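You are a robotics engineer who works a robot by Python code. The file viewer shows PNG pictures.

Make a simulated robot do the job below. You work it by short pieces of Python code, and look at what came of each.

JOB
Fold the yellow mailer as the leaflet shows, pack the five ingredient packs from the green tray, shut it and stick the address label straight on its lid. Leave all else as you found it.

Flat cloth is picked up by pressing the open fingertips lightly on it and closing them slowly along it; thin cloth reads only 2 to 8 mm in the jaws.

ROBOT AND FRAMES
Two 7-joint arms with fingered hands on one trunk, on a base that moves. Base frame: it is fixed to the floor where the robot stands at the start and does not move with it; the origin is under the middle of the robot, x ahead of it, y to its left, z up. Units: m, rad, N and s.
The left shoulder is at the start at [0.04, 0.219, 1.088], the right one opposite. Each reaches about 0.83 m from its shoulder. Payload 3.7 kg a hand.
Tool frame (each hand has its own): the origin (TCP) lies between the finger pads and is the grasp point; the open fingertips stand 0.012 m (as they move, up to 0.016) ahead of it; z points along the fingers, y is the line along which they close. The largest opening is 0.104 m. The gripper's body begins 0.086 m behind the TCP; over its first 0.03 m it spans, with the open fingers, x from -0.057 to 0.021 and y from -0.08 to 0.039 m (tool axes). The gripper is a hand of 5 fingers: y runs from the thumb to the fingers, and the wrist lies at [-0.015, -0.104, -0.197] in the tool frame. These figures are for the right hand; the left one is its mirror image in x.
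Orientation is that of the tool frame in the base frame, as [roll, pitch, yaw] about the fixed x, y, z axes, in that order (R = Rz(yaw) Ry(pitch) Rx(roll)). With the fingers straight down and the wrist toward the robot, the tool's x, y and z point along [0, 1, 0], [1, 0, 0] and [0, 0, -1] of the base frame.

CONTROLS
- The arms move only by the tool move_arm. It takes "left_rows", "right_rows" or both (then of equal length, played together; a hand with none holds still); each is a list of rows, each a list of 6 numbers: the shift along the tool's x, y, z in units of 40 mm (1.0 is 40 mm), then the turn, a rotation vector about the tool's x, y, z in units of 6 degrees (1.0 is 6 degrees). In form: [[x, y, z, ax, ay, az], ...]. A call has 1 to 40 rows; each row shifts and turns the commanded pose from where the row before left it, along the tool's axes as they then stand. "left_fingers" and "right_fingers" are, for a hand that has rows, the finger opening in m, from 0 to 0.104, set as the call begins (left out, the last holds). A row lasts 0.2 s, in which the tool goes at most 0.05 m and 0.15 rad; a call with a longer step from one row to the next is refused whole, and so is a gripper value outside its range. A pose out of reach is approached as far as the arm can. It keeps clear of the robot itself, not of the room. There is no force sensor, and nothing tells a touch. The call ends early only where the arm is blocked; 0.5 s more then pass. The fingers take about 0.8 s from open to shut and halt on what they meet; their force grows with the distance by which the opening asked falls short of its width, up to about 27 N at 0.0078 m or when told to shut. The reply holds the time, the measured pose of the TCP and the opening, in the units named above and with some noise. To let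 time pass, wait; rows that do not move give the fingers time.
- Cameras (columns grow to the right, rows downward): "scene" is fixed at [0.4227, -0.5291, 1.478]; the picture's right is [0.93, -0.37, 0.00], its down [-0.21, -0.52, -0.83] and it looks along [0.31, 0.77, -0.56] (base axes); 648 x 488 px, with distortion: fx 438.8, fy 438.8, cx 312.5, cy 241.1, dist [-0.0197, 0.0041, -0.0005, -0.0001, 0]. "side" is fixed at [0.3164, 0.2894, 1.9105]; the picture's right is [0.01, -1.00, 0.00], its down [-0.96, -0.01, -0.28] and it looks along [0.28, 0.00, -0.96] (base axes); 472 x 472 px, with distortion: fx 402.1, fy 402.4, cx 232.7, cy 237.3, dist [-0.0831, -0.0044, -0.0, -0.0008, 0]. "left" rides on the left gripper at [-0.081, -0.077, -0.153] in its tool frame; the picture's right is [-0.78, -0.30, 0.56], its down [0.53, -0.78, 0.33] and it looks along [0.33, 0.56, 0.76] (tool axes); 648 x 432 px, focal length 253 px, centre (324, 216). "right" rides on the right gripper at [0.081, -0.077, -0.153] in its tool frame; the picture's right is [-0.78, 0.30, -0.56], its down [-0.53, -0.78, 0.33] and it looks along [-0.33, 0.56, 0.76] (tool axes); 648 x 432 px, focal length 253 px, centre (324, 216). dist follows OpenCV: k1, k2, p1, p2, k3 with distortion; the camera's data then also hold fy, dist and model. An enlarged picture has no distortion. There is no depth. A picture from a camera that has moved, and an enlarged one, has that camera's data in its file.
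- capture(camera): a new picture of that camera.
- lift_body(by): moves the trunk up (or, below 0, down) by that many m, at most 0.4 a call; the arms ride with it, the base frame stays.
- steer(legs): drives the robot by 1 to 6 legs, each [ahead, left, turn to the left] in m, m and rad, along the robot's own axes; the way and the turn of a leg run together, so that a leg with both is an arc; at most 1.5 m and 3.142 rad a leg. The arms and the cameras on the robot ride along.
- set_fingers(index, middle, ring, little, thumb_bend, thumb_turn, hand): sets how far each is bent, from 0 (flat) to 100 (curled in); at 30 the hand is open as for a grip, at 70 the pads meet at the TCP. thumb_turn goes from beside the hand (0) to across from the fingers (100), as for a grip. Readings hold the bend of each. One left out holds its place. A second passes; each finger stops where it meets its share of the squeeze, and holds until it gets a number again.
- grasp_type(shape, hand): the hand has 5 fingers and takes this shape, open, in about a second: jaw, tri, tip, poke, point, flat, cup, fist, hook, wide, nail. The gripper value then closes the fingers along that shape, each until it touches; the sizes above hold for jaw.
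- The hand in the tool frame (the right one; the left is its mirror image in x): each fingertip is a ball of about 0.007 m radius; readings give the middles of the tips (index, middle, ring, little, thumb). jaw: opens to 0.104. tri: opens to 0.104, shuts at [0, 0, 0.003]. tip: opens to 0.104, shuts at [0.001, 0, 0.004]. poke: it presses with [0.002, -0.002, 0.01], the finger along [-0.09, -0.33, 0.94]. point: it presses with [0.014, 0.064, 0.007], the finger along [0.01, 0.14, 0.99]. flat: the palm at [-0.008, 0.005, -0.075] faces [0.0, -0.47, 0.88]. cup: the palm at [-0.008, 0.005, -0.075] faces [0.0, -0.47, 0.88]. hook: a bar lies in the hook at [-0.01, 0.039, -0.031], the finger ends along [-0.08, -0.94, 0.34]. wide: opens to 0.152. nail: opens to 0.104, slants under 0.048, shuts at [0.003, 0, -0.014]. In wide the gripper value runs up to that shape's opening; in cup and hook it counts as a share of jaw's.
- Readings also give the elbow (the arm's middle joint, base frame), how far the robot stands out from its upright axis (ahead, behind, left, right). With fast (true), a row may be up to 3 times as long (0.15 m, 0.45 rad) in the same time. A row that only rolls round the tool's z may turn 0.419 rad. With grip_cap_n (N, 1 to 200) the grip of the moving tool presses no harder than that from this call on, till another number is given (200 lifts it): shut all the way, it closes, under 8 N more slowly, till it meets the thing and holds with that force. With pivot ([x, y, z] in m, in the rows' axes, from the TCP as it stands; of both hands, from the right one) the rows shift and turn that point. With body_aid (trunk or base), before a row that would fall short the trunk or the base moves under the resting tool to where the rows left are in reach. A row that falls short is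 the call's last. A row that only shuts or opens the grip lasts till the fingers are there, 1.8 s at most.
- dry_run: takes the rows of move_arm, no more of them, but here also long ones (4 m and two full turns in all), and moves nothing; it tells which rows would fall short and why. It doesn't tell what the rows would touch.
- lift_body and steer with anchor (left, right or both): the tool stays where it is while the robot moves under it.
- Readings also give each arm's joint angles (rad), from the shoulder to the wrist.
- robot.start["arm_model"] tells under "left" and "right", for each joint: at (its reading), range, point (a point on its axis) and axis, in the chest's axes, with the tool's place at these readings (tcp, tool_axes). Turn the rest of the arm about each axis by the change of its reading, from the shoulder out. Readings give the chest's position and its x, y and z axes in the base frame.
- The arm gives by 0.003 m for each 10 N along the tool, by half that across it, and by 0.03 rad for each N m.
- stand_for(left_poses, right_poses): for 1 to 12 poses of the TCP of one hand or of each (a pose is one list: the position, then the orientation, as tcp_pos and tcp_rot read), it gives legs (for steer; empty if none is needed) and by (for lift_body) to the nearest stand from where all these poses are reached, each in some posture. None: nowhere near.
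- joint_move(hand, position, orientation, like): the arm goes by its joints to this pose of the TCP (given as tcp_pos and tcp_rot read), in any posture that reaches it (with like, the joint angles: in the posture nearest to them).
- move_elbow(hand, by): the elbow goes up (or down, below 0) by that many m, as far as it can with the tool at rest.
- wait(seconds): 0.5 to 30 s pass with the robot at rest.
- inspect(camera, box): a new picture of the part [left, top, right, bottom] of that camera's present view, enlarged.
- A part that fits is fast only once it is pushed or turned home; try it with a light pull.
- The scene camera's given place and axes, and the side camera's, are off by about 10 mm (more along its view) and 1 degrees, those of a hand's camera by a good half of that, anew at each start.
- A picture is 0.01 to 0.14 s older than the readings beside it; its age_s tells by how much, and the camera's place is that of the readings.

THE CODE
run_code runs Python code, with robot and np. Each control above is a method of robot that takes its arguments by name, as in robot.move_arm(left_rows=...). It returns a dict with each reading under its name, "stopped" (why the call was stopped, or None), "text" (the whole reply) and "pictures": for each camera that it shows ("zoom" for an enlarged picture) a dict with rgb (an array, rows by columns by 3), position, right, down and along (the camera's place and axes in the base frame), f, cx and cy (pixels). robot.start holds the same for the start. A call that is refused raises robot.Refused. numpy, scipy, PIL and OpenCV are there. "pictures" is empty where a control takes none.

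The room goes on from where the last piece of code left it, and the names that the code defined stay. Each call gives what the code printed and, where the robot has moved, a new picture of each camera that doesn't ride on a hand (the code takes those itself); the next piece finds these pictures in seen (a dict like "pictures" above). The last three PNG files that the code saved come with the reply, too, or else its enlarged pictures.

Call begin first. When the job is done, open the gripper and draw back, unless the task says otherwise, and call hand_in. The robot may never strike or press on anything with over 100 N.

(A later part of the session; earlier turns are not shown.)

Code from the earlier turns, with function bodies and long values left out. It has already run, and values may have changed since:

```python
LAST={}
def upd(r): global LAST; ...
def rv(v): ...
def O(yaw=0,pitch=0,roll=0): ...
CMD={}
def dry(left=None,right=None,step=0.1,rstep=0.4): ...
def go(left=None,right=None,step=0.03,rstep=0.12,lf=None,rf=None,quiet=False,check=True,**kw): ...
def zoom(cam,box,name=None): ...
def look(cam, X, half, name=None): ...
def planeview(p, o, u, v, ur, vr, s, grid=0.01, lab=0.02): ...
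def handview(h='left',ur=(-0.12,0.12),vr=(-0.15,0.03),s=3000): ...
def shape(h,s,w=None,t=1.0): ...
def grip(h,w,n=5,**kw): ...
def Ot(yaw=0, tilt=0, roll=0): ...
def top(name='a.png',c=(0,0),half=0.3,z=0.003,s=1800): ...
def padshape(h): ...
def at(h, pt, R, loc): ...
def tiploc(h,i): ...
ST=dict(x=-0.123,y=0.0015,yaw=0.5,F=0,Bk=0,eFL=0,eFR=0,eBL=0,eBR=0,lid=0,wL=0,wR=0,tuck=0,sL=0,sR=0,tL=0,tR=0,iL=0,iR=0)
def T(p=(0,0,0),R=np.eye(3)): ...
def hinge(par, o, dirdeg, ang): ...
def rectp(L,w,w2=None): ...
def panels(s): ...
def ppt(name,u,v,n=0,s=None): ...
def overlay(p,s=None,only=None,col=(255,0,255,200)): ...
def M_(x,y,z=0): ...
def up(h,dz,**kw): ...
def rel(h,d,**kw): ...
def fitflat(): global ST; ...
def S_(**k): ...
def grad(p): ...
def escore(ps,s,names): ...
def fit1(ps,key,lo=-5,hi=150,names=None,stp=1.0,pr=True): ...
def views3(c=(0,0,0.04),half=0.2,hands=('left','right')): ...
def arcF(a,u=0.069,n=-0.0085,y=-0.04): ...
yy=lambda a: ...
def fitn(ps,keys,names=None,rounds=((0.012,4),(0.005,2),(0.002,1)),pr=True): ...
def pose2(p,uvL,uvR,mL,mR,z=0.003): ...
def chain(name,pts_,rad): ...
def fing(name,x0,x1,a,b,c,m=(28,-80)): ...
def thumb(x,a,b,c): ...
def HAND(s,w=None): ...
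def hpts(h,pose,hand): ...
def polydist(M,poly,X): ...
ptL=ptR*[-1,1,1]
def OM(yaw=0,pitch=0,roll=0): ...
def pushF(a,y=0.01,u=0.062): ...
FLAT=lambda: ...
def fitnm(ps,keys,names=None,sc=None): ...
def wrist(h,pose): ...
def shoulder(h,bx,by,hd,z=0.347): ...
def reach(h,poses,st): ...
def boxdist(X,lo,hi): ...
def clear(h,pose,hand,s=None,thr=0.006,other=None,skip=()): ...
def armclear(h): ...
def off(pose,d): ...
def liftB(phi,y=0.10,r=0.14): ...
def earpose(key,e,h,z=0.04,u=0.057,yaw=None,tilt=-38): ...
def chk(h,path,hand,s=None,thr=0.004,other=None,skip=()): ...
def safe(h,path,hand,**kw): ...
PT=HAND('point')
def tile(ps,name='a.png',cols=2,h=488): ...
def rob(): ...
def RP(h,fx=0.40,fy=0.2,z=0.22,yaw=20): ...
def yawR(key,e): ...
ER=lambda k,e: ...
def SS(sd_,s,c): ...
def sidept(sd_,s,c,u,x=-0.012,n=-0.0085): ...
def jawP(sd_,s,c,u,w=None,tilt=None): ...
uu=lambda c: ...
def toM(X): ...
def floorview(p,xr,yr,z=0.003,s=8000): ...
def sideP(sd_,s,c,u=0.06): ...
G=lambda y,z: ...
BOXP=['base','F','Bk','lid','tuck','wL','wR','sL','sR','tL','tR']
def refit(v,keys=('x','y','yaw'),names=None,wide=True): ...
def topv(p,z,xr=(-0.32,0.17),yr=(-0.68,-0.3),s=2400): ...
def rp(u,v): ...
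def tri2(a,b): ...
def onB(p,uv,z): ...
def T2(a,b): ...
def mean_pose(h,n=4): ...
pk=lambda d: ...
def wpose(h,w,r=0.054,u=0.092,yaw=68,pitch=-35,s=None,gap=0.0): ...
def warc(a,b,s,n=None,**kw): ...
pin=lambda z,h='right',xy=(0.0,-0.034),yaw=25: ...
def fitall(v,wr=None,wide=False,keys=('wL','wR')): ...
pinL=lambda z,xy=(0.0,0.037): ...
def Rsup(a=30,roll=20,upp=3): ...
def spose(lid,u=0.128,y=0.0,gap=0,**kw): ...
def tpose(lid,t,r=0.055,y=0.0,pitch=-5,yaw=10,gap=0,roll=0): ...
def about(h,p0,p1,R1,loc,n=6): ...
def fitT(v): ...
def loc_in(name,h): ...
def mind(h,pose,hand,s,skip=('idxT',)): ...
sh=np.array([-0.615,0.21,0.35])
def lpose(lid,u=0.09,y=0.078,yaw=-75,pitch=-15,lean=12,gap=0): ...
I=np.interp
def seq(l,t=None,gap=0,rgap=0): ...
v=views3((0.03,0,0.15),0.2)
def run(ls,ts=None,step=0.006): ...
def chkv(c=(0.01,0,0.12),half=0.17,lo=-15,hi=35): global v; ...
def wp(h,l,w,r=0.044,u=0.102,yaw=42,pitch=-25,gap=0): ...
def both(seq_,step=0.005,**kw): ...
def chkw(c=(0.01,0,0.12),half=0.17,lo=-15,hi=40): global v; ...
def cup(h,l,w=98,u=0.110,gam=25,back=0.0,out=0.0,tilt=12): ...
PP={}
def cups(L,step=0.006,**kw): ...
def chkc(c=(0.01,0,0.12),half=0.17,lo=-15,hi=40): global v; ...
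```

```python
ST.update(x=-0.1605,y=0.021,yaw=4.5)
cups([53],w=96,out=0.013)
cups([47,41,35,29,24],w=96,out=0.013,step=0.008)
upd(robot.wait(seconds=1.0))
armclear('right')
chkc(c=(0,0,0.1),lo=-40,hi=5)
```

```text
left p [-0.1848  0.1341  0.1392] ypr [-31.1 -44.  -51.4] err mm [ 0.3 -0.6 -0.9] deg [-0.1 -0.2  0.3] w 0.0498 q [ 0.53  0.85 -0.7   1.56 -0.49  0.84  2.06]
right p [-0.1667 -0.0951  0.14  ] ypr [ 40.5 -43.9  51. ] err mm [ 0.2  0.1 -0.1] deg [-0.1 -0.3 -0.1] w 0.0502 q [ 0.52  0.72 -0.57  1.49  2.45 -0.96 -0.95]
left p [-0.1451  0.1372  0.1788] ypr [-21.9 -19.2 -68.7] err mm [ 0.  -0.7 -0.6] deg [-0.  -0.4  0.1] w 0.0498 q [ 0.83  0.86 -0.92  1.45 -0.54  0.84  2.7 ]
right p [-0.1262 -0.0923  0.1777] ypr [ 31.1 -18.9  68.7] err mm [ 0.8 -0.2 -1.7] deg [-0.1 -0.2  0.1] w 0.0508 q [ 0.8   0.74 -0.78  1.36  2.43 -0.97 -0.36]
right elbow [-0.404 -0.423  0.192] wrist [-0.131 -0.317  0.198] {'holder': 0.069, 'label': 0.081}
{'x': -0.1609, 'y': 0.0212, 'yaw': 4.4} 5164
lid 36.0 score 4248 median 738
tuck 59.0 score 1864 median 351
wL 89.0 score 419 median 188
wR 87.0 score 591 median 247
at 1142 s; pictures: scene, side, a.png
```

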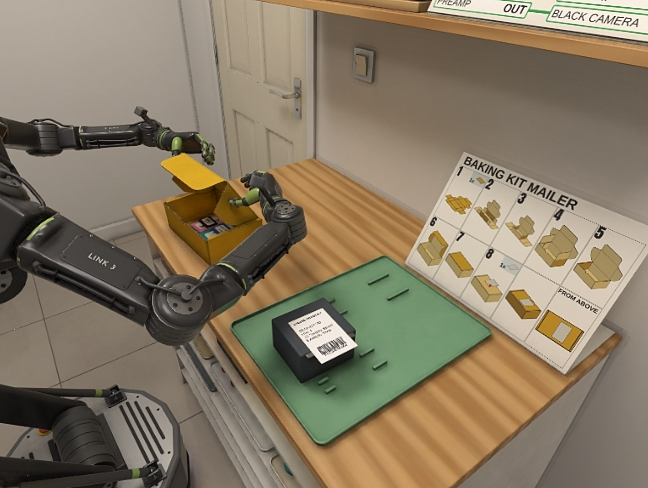

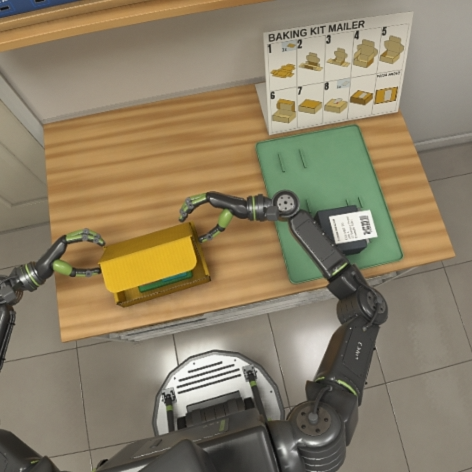

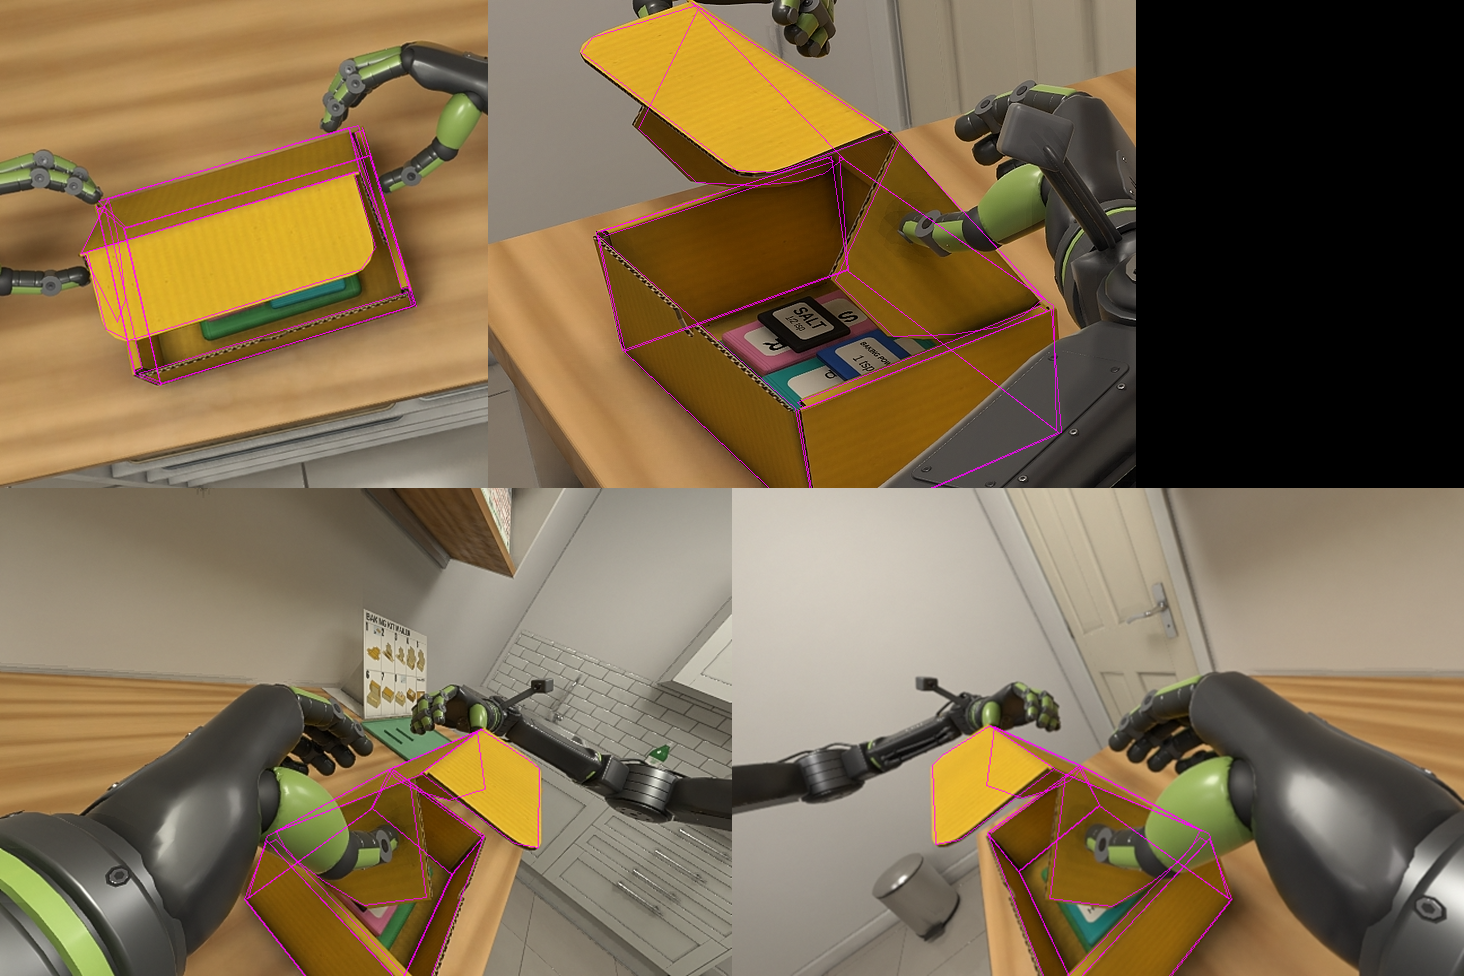

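```python
go(left=[off(CMD['left'],(0,0.04,0.01)),off(CMD['left'],(0,0.08,0.03))],right=[off(CMD['right'],(0,-0.04,0.015)),off(CMD['right'],(0,-0.08,0.06))],step=0.02)
shape('left','point',None,t=0); shape('right','point',None,t=0.5)
chkc(c=(0,0,0.1),lo=-20,hi=10)
def seq(l,t=None,gap=0,rgap=0):
    t=I(l,[36,45,56,70],[75,92,108,108]) if t is None else t
    return dict(l=l,t=t,L=lpose(l,u=I(l,[36,56,70],[0.06,0.05,0.05]),y=0.05,yaw=-68,pitch=0,lean=I(l,[36,70],[20,15]),gap=gap),
                R=tpose(l,t,r=I(l,[56,70],[0.05,0.042]),y=0.035,pitch=I(l,[36,45,70],[-18,-25,-38]),yaw=25,gap=rgap))
for l in (36,45,50,56,63,70):
    q=seq(l); s=S_(lid=l,tuck=q['t'],wL=88,wR=88)
    print(l,round(q['t']),np.linalg.norm(wrist('left',q['L'])-sh).round(2),'tip',toM(ppt('tuck',0.075,0,0,s)).round(3),'L:',clear('left',q['L'],PT,s,thr=0.008),'| R:',clear('right',q['R'],PT,s,thr=0.015,other=(q['L'],PT)))
l0=ST['lid']
q=seq(l0,t=ST['tuck'],gap=0.012,rgap=0.015)
PL=[off(q['L'],(0.02,0.13,0.03)),off(q['L'],(0.01,0.03,0.01)),q['L']]
PR=[off(tpose(l0,59,y=0.035,pitch=-25,yaw=50),(0,-0.24,0.05)),off(q['R'],(0,-0.04,0.03)),q['R']]
print(chk('left',PL,PT),chk('right',PR,PT))
dry(left=PL+[seq(l)['L'] for l in(45,56,70)],right=PR+[seq(l)['R'] for l in(45,56,70)])
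```

```text
left p [-0.1515  0.2189  0.2086] ypr [-21.9 -19.2 -68.8] err mm [-0.2  1.2 -0.8] deg [-0.1 -0.4  0.1] w 0.0498 q [ 0.87  0.98 -0.87  1.35 -0.46  1.04  2.69]
right p [-0.1189 -0.171   0.2391] ypr [ 31.1 -18.9  68.5] err mm [ 2.   0.8 -0.3] deg [-0.2 -0.2 -0. ] w 0.0508 q [ 0.9   0.87 -0.73  1.29  2.5  -1.15 -0.3 ]
{'x': -0.1611, 'y': 0.021, 'yaw': 4.5} 6061
lid 36.0 score 4476 median 1004
tuck 59.0 score 1820 median 489
wL 91.0 score 535 median 273
wR 88.0 score 713 median 271
36 75 0.53 tip [-0.072 -0.     0.185] L: idxT/lid:0 th2/lid:6 | R: idxT/tuck:0
45 92 0.52 tip [-0.073 -0.     0.141] L: idxT/lid:0 | R: idxT/tuck:0
50 99 0.51 tip [-0.07  -0.     0.122] L: idxT/lid:0 | R: idxT/tuck:0
56 108 0.51 tip [-0.063 -0.     0.102] L: idxT/lid:0 | R: idxT/tuck:0
63 108 0.5 tip [-0.064 -0.     0.084] L: idxT/lid:0 | R: idxT/tuck:0
70 108 0.49 tip [-0.063 -0.     0.066] L: idxT/lid:0 | R: idxT/tuck:0 idxT/F:11
True True
every row is in reach
left fingertips at the last pose, as now bent (base frame): [[0.563, 0.56, 0.93], [0.551, 0.633, 0.986], [0.561, 0.645, 0.988], [0.571, 0.653, 0.989], [0.546, 0.584, 0.96]]
right fingertips at the last pose, as now bent (base frame): [[0.466, 0.515, 0.919], [0.416, 0.435, 0.922], [0.422, 0.422, 0.923], [0.429, 0.41, 0.927], [0.433, 0.489, 0.921]]
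at 1147 s; pictures: scene, side, a.png
```

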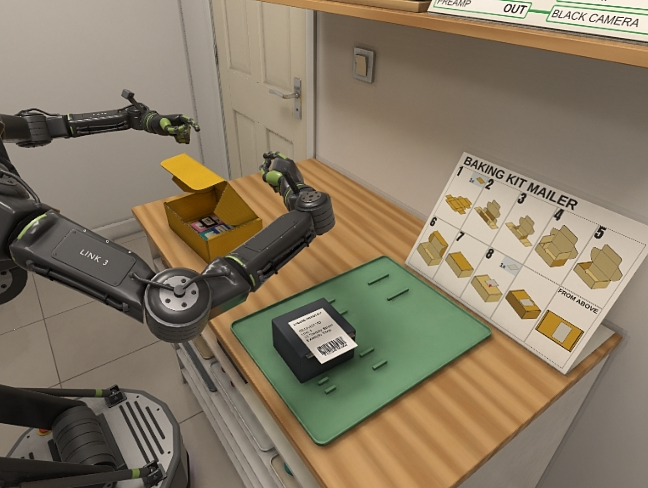

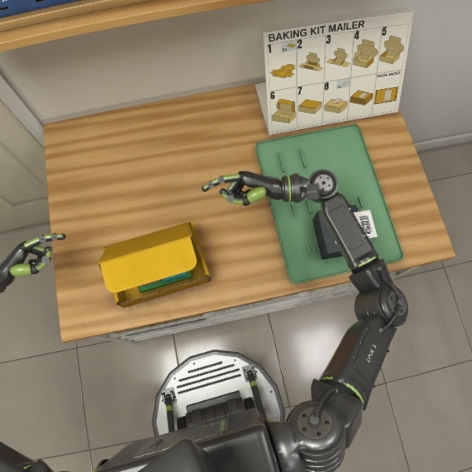

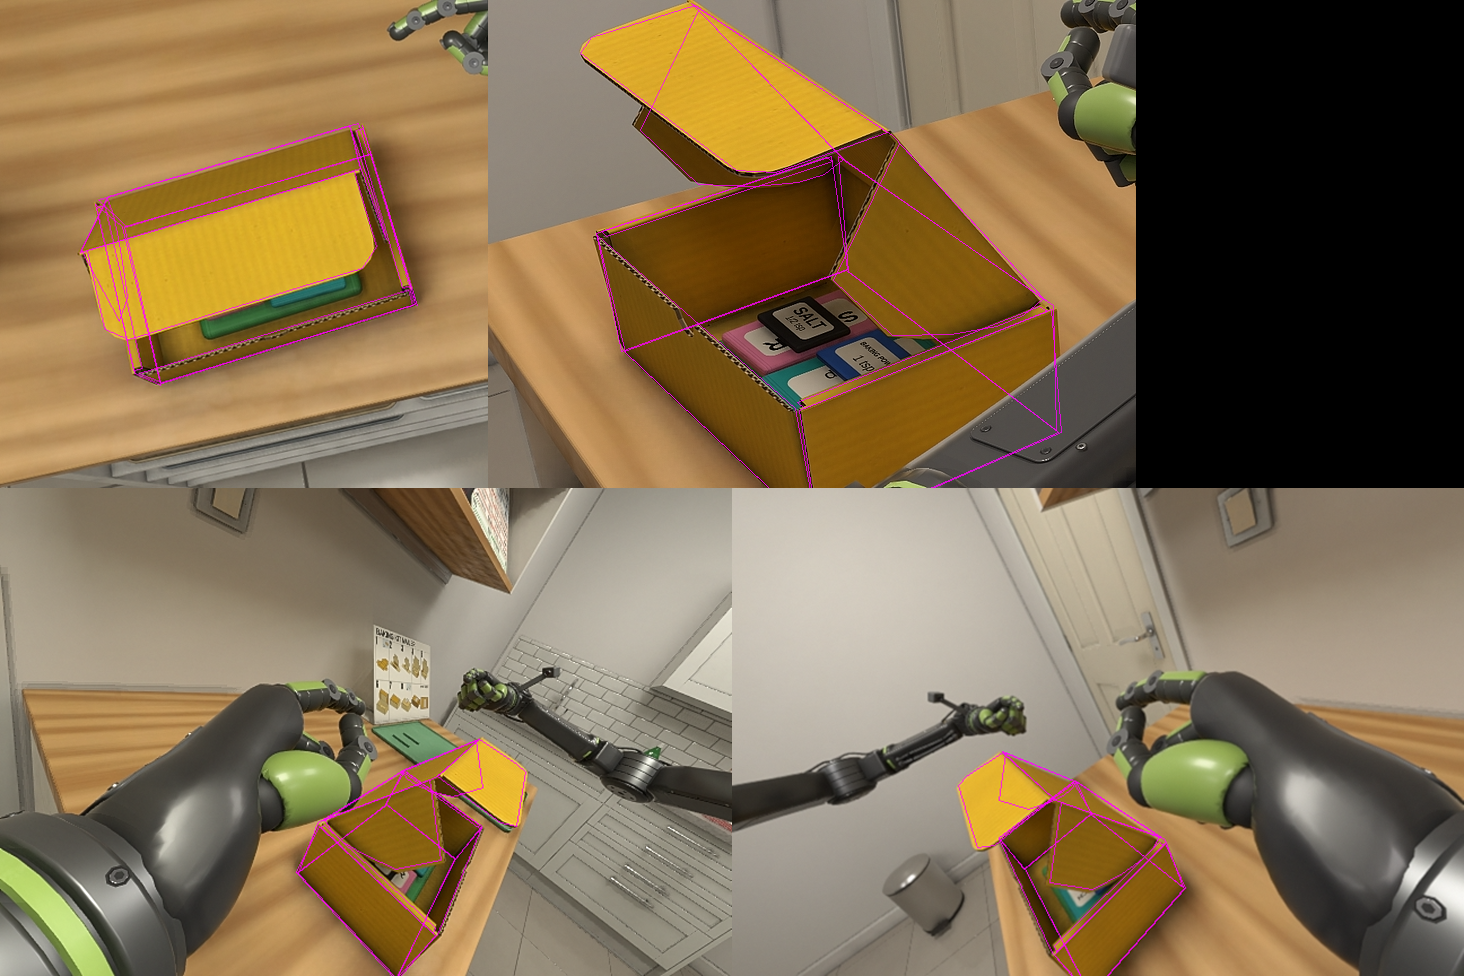

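```python
def seq(l,t,gap=0,rgap=0,r=None):
    return dict(l=l,t=t,L=lpose(l,u=I(l,[36,56,70],[0.06,0.05,0.05]),y=0.05,yaw=-68,pitch=0,lean=I(l,[36,70],[20,15]),gap=gap),
                R=tpose(l,t,r=r or I(l,[57,70],[0.054,0.043]),y=0.035,pitch=I(l+t,[95,135,175],[-15,-25,-38]),yaw=25,gap=rgap))
q=seq(l0,ST['tuck'],gap=0.008,rgap=0.012)
PL[-1]=q['L']; PR[-1]=q['R']
go(left=PL,right=PR[:1],step=0.025,rstep=0.1)
go(right=PR[1:],step=0.025,rstep=0.1)
armclear('left'); armclear('right')
chkv(c=(0,0,0.1),lo=-10,hi=10)
```

```text
left p [-0.1164  0.1358  0.1456] ypr [-64.7   7.1 -18.7] err mm [ 1.2 -1.6 -0.1] deg [-0.3 -0.1  0.1] w 0.0959 q [ 1.41  0.52 -1.29  1.11 -1.25  1.4   2.63]
right p [-0.2221 -0.2405  0.2384] ypr [ 54.5 -24.9   0.1] err mm [-0.2  1.2 -0.2] deg [-0.   0.1  0.1] w 0.0958 q [ 0.72  1.58 -0.64  2.13  2.14 -0.64 -0.61]
right p [-0.2636  0.0104  0.2101] ypr [ 29.3 -15.1  -0.1] err mm [ 0.3  0.5 -0.7] deg [-0.  -0.1 -0.2] w 0.0958 q [ 1.17  0.44 -1.1   2.41  0.62 -1.74  1.11]
left elbow [-0.346  0.368  0.312] wrist [-0.081  0.244  0.341] {}
right elbow [-0.315 -0.331  0.245] wrist [-0.388 -0.078  0.375] {}
{'x': -0.1605, 'y': 0.0214, 'yaw': 4.4} 4449
lid 36.5 score 1646 median 588
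tuck 59.0 score 1224 median 323
wL 85.0 score 523 median 235
wR 88.0 score 561 median 204
R on tuck [ 0.0524  0.0356 -0.0215] L on lid [ 0.0583  0.0491 -0.0188]
at 1156 s; pictures: scene, side, a.png
```

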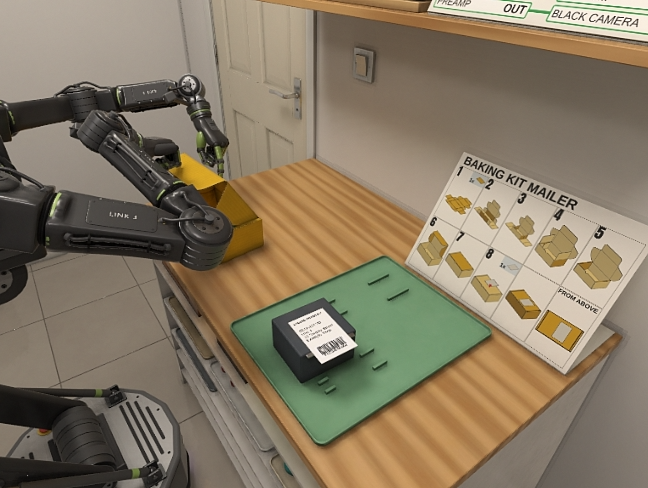

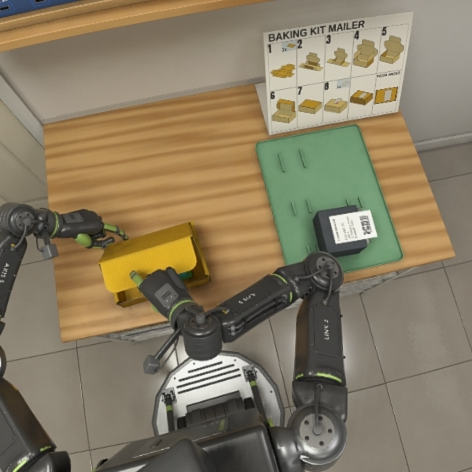

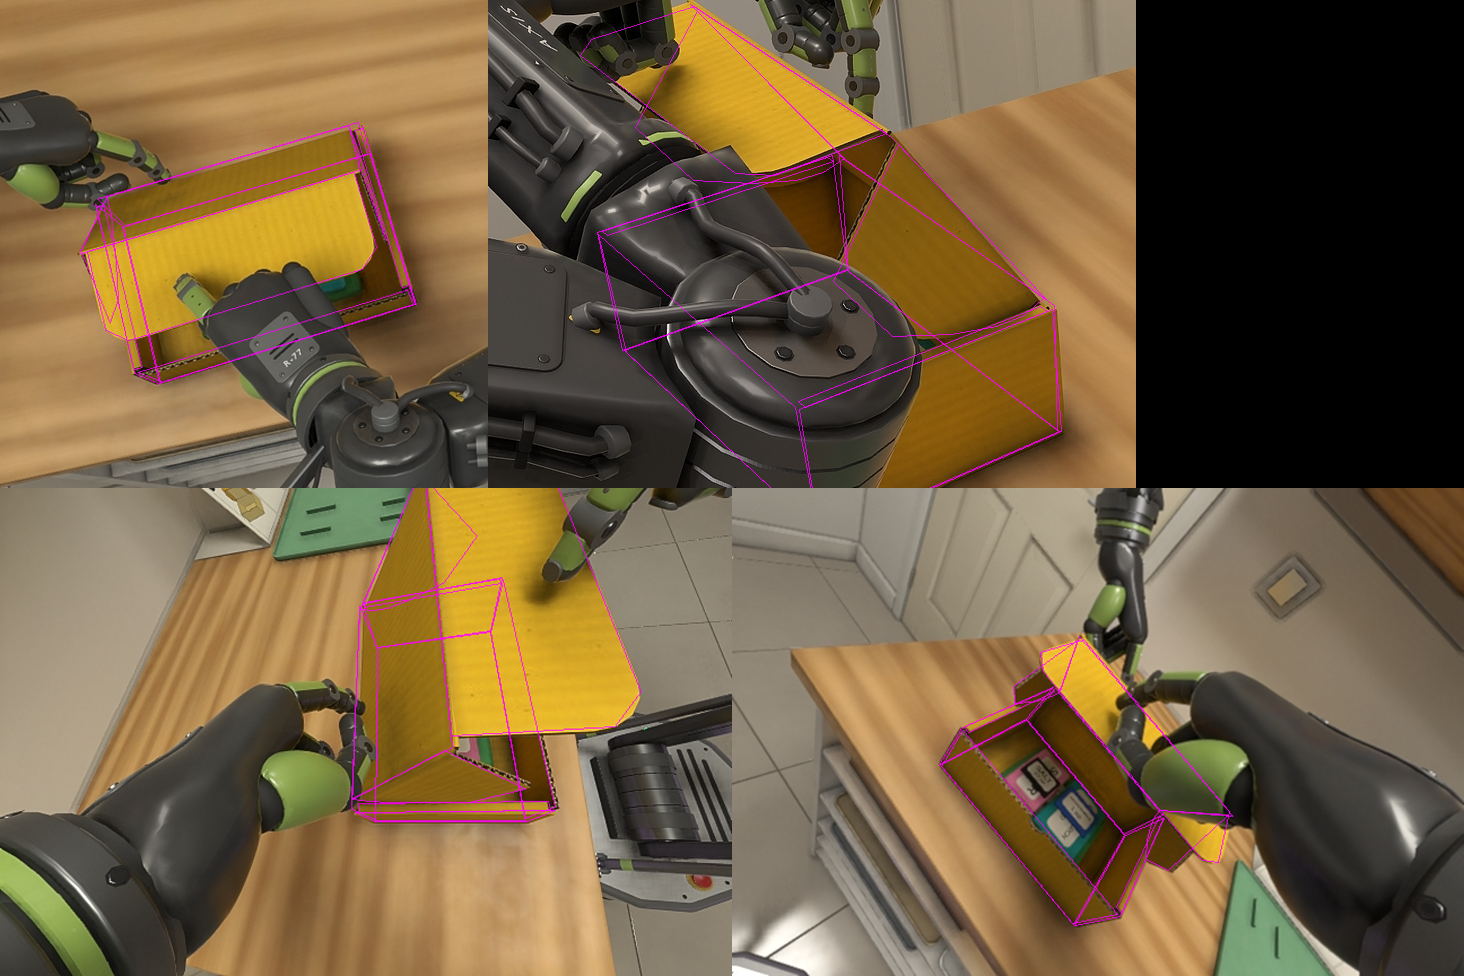

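```python
def run(LT,step=0.006,**kw):
    Q=[seq(l,t,**kw) for l,t in LT]; go(left=[q['L'] for q in Q],right=[q['R'] for q in Q],step=step)
run([(36.5,59),(43,64),(48,70),(52,78),(53,86)])
armclear('right')
chkv(c=(-0.02,0,0.1),lo=-5,hi=35)
```

```text
left p [-0.1317  0.1358  0.1254] ypr [-64.2   6.3 -16.1] err mm [ 0.6 -0.9 -0.3] deg [-0.1 -0.2  0.3] w 0.0959 q [ 1.36  0.59 -1.3   1.26 -1.3   1.32  2.67]
right p [-0.2818  0.0106  0.119 ] ypr [ 29.3 -26.6   0.1] err mm [-0.1 -0.2  0.3] deg [ 0.3 -0.2 -0.1] w 0.0 q [ 0.88  0.57 -1.42  2.48 -0.05 -1.48  1.2 ]
right elbow [-0.374 -0.372  0.176] wrist [-0.431 -0.094  0.249] {}
{'x': -0.1583, 'y': 0.0207, 'yaw': 3.9} 4409
lid 53.5 score 1650 median 440
tuck 83.0 score 1418 median 372
wL 86.0 score 512 median 173
wR 89.0 score 630 median 263
R on tuck [ 0.0537  0.0354 -0.0087] L on lid [ 0.0523  0.049  -0.0095]
at 1160 s; pictures: scene, side, a.png
```

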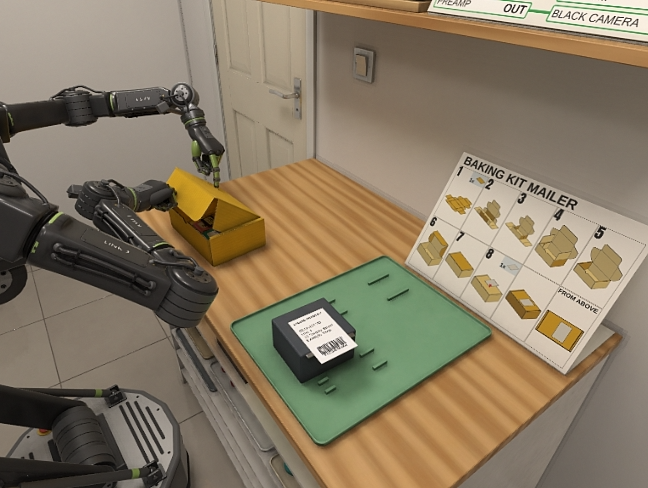

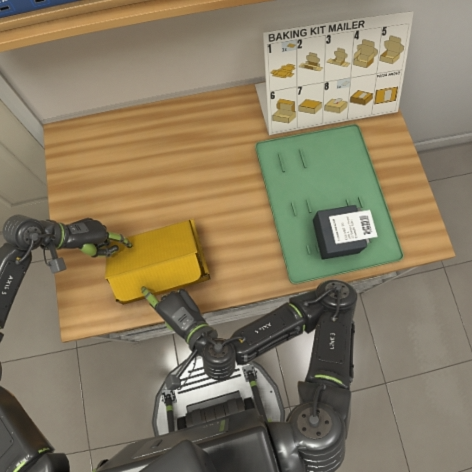

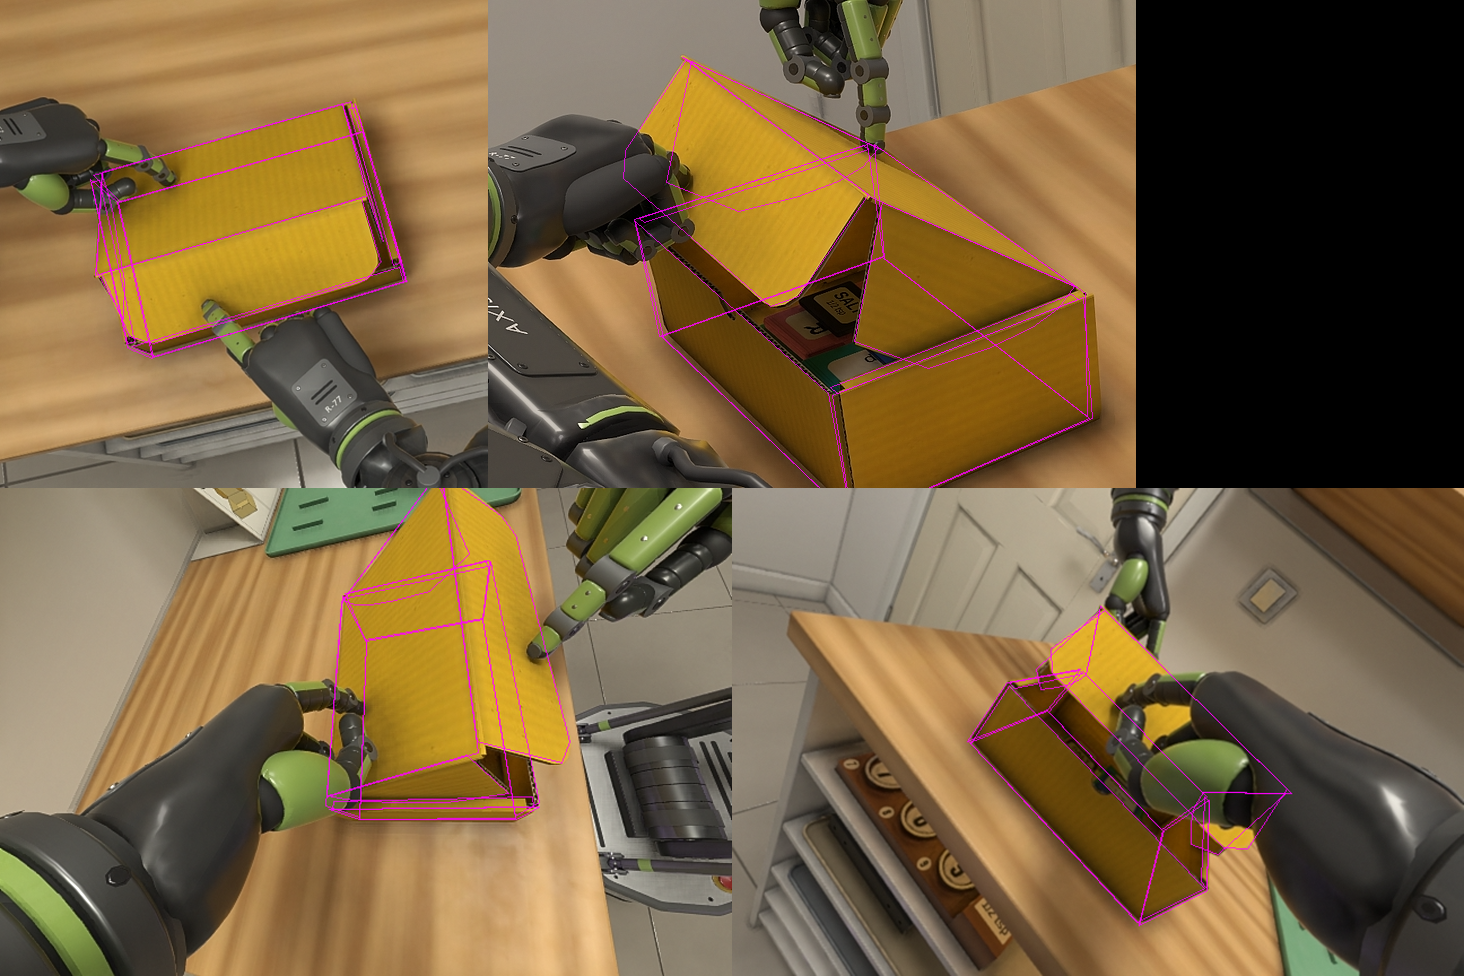

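```python
run([(54,90),(55,97),(56,104)],step=0.005)
chkv(c=(-0.02,0,0.1),lo=-5,hi=25)
print('tip',toM(ppt('tuck',0.075,0)).round(4),'wall top',toM(ppt('F',0.081,0)).round(4))
```

```text
left p [-0.1291  0.1342  0.1235] ypr [-64.8   5.9 -15.6] err mm [ 0.9 -1.4  0.7] deg [-0.2 -0.5  0.2] w 0.0959 q [ 1.36  0.59 -1.3   1.25 -1.3   1.31  2.66]
right p [-0.2672  0.0146  0.0914] ypr [ 29.  -33.4  -0.1] err mm [-0.5  1.1 -1.3] deg [ 0.1 -0.3  0. ] w 0.0961 q [ 0.78  0.61 -1.49  2.39 -0.32 -1.32  1.27]
{'x': -0.1579, 'y': 0.024, 'yaw': 4.0} 3098
lid 56.0 score 1124 median 496
tuck 100.0 score 924 median 278
wL 95.0 score 364 median 217
wR 91.0 score 412 median 243
R on tuck [ 0.0555  0.0324 -0.005 ] L on lid [ 0.0492  0.045  -0.0116]
tip [-0.0725 -0.      0.1057] wall top [-0.0776  0.      0.0825]
at 1163 s; pictures: scene, side, a.png
```

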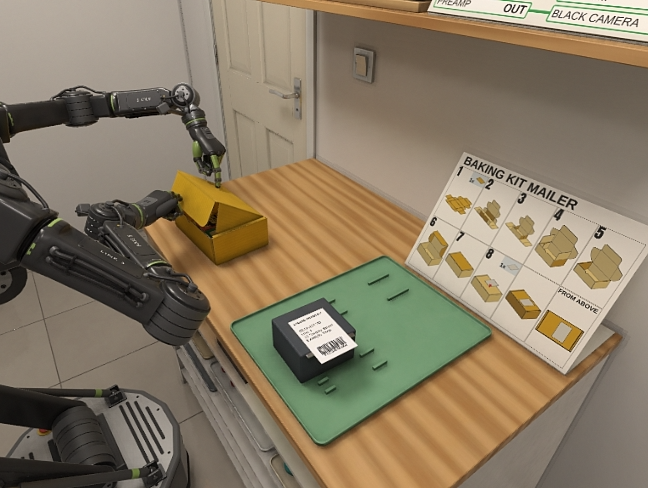

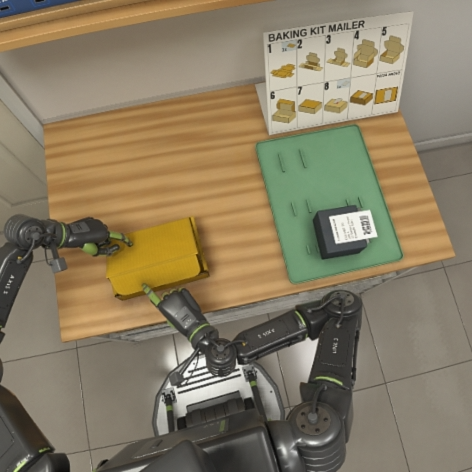

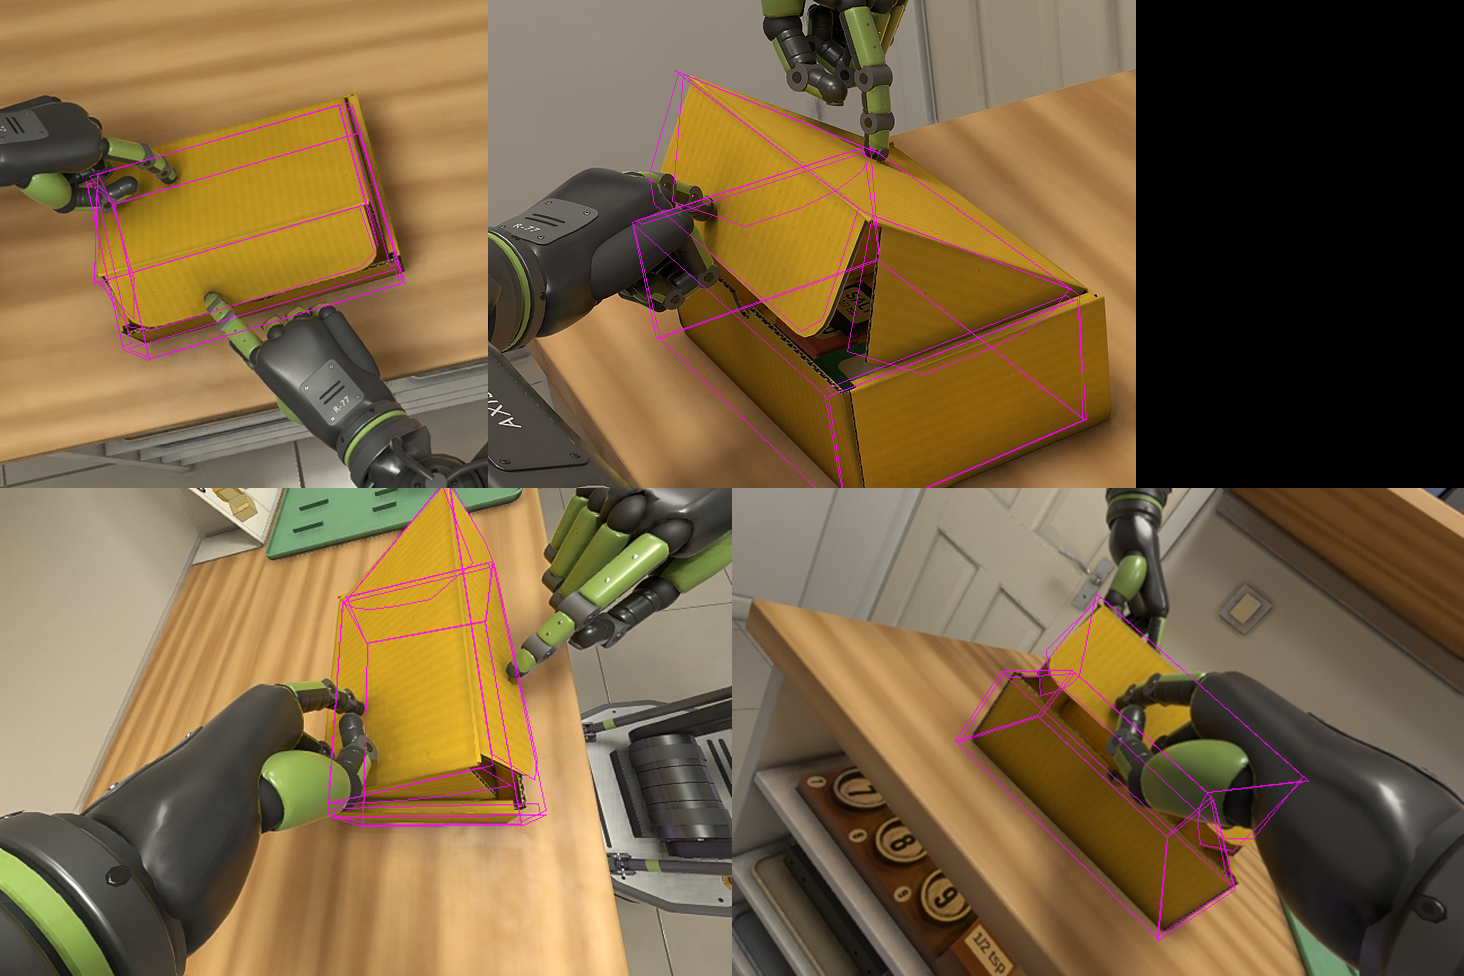

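```python
def refit2(v):
    refit(v,names=['base','F','sL','sR','tL','tR'],wide=True)
    fit1(v,'lid',ST['lid']-12,ST['lid']+20,names=['lid'],stp=0.5); fit1(v,'tuck',70,130)
    ST.update(wL=89,wR=89)
    fitnm(v,['x','y','yaw','lid','tuck'],names=BOXP+['wL','wR'])
    print('R on tuck',loc_in('tuck','right'),'L on lid',loc_in('lid','left'))
    print('tip',toM(ppt('tuck',0.075,0)).round(4),'wall top',toM(ppt('F',0.081,0)).round(4))
    tile([overlay(p,only=BOXP+['wL','wR']) for p in v],'a.png')
ST['x']+=0.008; ST['y']=0.021
refit2(v)
```

```text
{'x': -0.1464, 'y': 0.0205, 'yaw': 3.8} 4254
lid 59.0 score 1322 median 473
tuck 91.0 score 1315 median 468
{'x': -0.1479, 'y': 0.0208, 'yaw': 3.5, 'lid': 58.6, 'tuck': 92.4} 10264
R on tuck [ 0.0542  0.0355 -0.0082] L on lid [ 0.057   0.0492 -0.0081]
tip [-0.0821 -0.      0.1034] wall top [-0.0776  0.      0.0825]
at 1163 s; pictures: a.png
```

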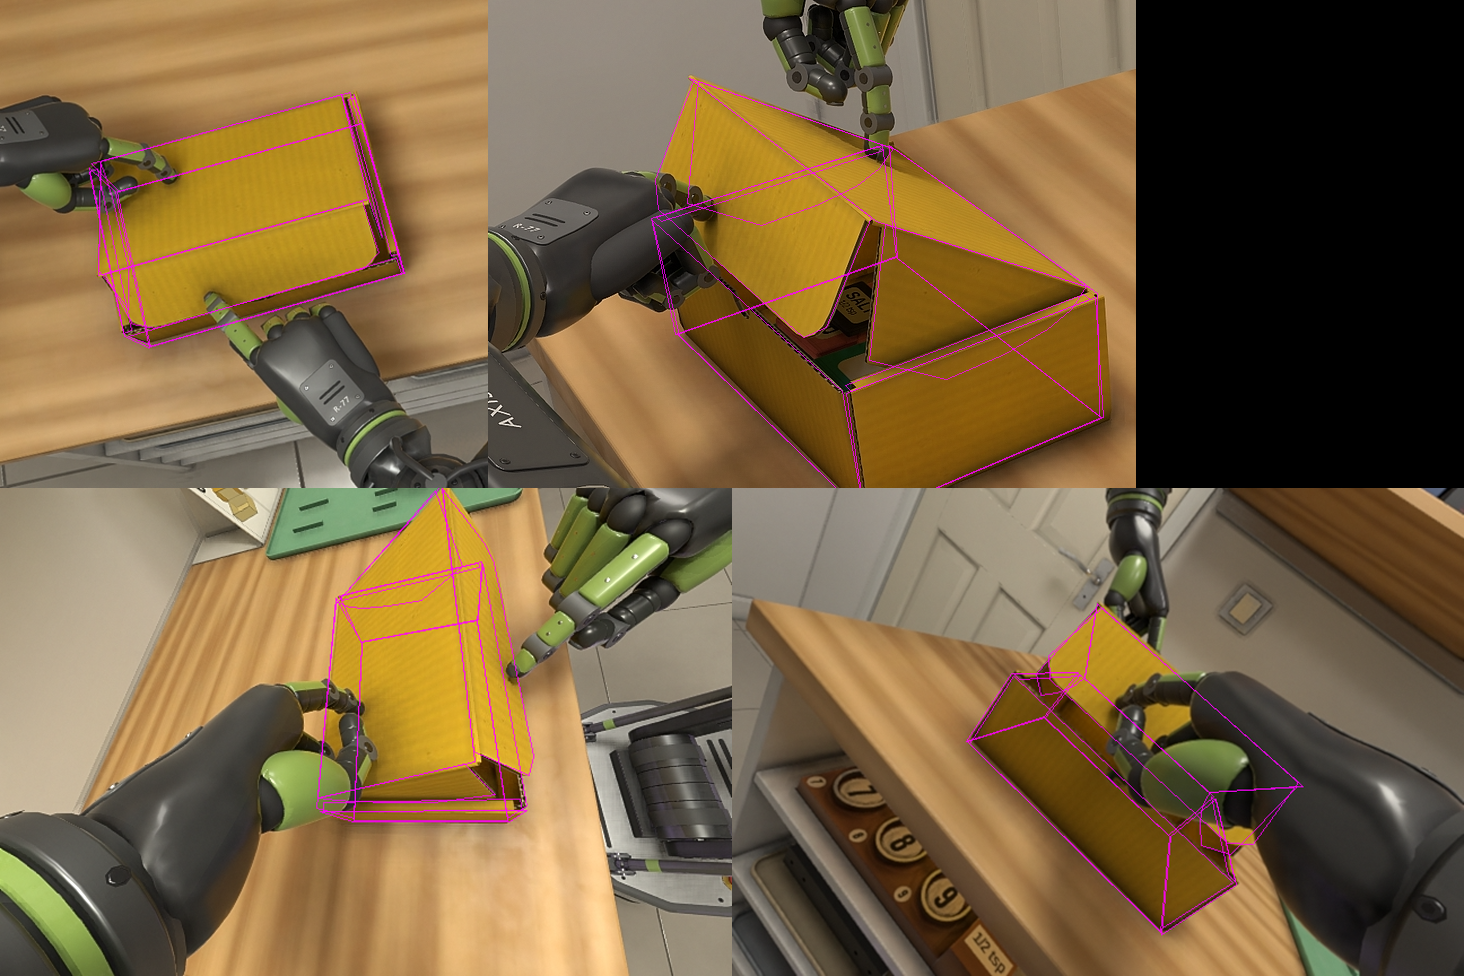

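```python
def bpose(gap=0.0,z=0.071,y=0.04,yaw=-78,pitch=-8,lean=14):
    R=rv([0,0,np.radians(ST['yaw'])])@rv([0,np.radians(lean),0])@O(yaw,pitch)
    return at('left',ppt('Bk',z-0.0015,y,-0.0085-gap),R,ptL)
print(clear('left',bpose(),PT,thr=0.01), np.linalg.norm(wrist('left',bpose())-sh))
PL=[off(CMD['left'],(0.008,0,0.012)),off(bpose(0.008),(0,0,0.035)),bpose(0.008)]
print(chk('left',PL[1:],PT,thr=0.002,skip=('idxT',)))
dry(left=PL+[bpose(0)])
```

```text
th2/lid:-1 idxT/Bk:0 idx2/lid:2 th1/wL:4 th2/Bk:4 0.5842420575188377
True
every row is in reach
left fingertips at the last pose, as now bent (base frame): [[0.63, 0.568, 0.892], [0.623, 0.65, 0.936], [0.635, 0.66, 0.937], [0.646, 0.666, 0.938], [0.613, 0.598, 0.915]]
at 1163 s; pictures: scene, side
```

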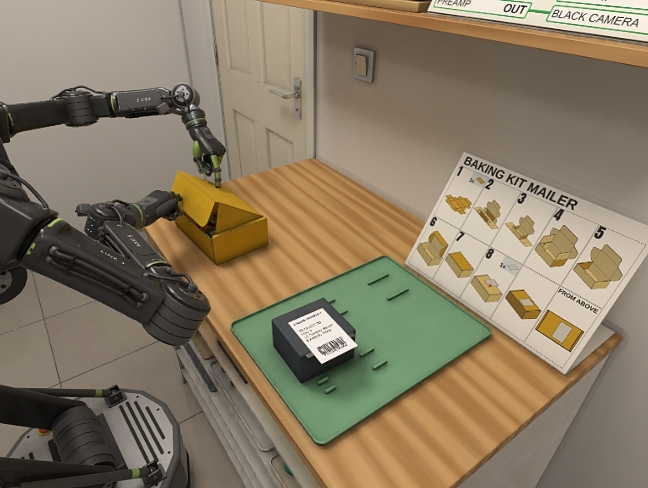

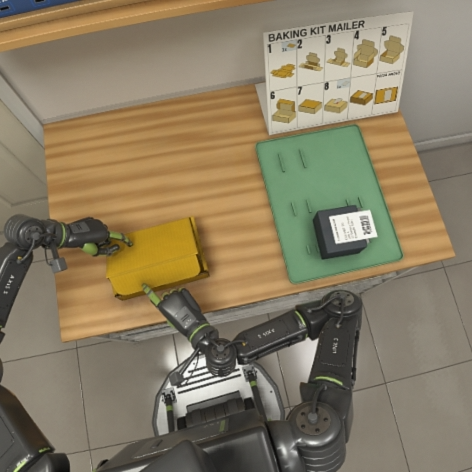

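```python
res=[]
for z in(0.072,0.076):
  for yaw in(-70,-78,-86):
    for pitch in(-8,0,8):
      for lean in(6,12,18):
        p=bpose(z=z,yaw=yaw,pitch=pitch,lean=lean); d=np.linalg.norm(wrist('left',p)-sh)
        if d<0.585: res.append((mind('left',p,PT,ST,skip=('idxT','idx2')),round(d,3),z,yaw,pitch,lean))
res.sort(key=lambda a:(-a[0][0],a[1])); print(res[:8])
```

```text
[((12, 'idx1/lid'), np.float64(0.574), 0.076, -70, 8, 12), ((11, 'idx1/lid'), np.float64(0.57), 0.076, -78, 8, 6), ((10, 'th2/lid'), np.float64(0.551), 0.076, -70, 8, 6), ((10, 'th2/lid'), np.float64(0.582), 0.076, -70, 0, 18), ((10, 'th2/lid'), np.float64(0.584), 0.076, -78, 0, 12), ((9, 'idx1/lid'), np.float64(0.574), 0.072, -70, 8, 12), ((7, 'th2/lid'), np.float64(0.551), 0.072, -70, 8, 6), ((7, 'th2/lid'), np.float64(0.561), 0.076, -70, 0, 12)]
at 1163 s; pictures: none, as the robot has not moved
```

```python
bp=lambda gap=0.0: bpose(gap,z=0.072,yaw=-72,pitch=6,lean=10)
print(clear('left',bp(),PT,thr=0.01))
go(left=[off(CMD['left'],(0.008,0,0.012)),off(bp(0.007),(0,0,0.035)),bp(0.007),bp(-0.0005)],step=0.008)
v=views3((-0.02,0,0.1),0.17); refit2(v)
l0,t0_=ST['lid'],ST['tuck']
tp=lambda l,t,r=0.053: tpose(l,t,r=r,y=0.035,pitch=-34,yaw=25)
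go(right=[tp(l0,t) for t in np.linspace(t0_,104,4)[1:]],step=0.004)
v=views3((-0.02,0,0.1),0.17); refit2(v)
```

```text
idxT/Bk:0 idx2/lid:1 th2/lid:8
left p [-0.0684  0.1278  0.0797] ypr [-69.3   8.6  -9.5] err mm [ 2.4 -0.8  0.4] deg [-0.3 -0.2  0.5] w 0.0001 q [ 1.37  0.35 -1.34  0.85 -1.36  1.32  2.36]
{'x': -0.1416, 'y': 0.0211, 'yaw': 1.7} 4180
lid 57.641138242201734 score 1455 median 567
tuck 87.0 score 1333 median 290
{'x': -0.1427, 'y': 0.0217, 'yaw': 1.8, 'lid': 57.2, 'tuck': 88.6} 10201
R on tuck [ 0.0622  0.0323 -0.0082] L on lid [-0.0114  0.0396  0.0038]
tip [-0.0856  0.      0.1105] wall top [-0.0776  0.      0.0825]
right p [-0.2516  0.0176  0.0903] ypr [ 26.7 -34.3   0.3] err mm [-0.3 -1.1  0.5] deg [ 0.3 -0.2  0. ] w 0.0001 q [ 0.78  0.58 -1.49  2.34 -0.34 -1.33  1.29]
{'x': -0.14, 'y': 0.0225, 'yaw': 1.9} 4252
lid 55.65401295148072 score 1381 median 506
tuck 105.0 score 939 median 415
{'x': -0.141, 'y': 0.0247, 'yaw': 1.4, 'lid': 55.3, 'tuck': 105.4} 9151
R on tuck [ 0.0572  0.0301 -0.0118] L on lid [-0.0087  0.0378  0.0064]
tip [-0.0658  0.      0.1045] wall top [-0.0776  0.      0.0825]
at 1168 s; pictures: scene, side, a.png
```

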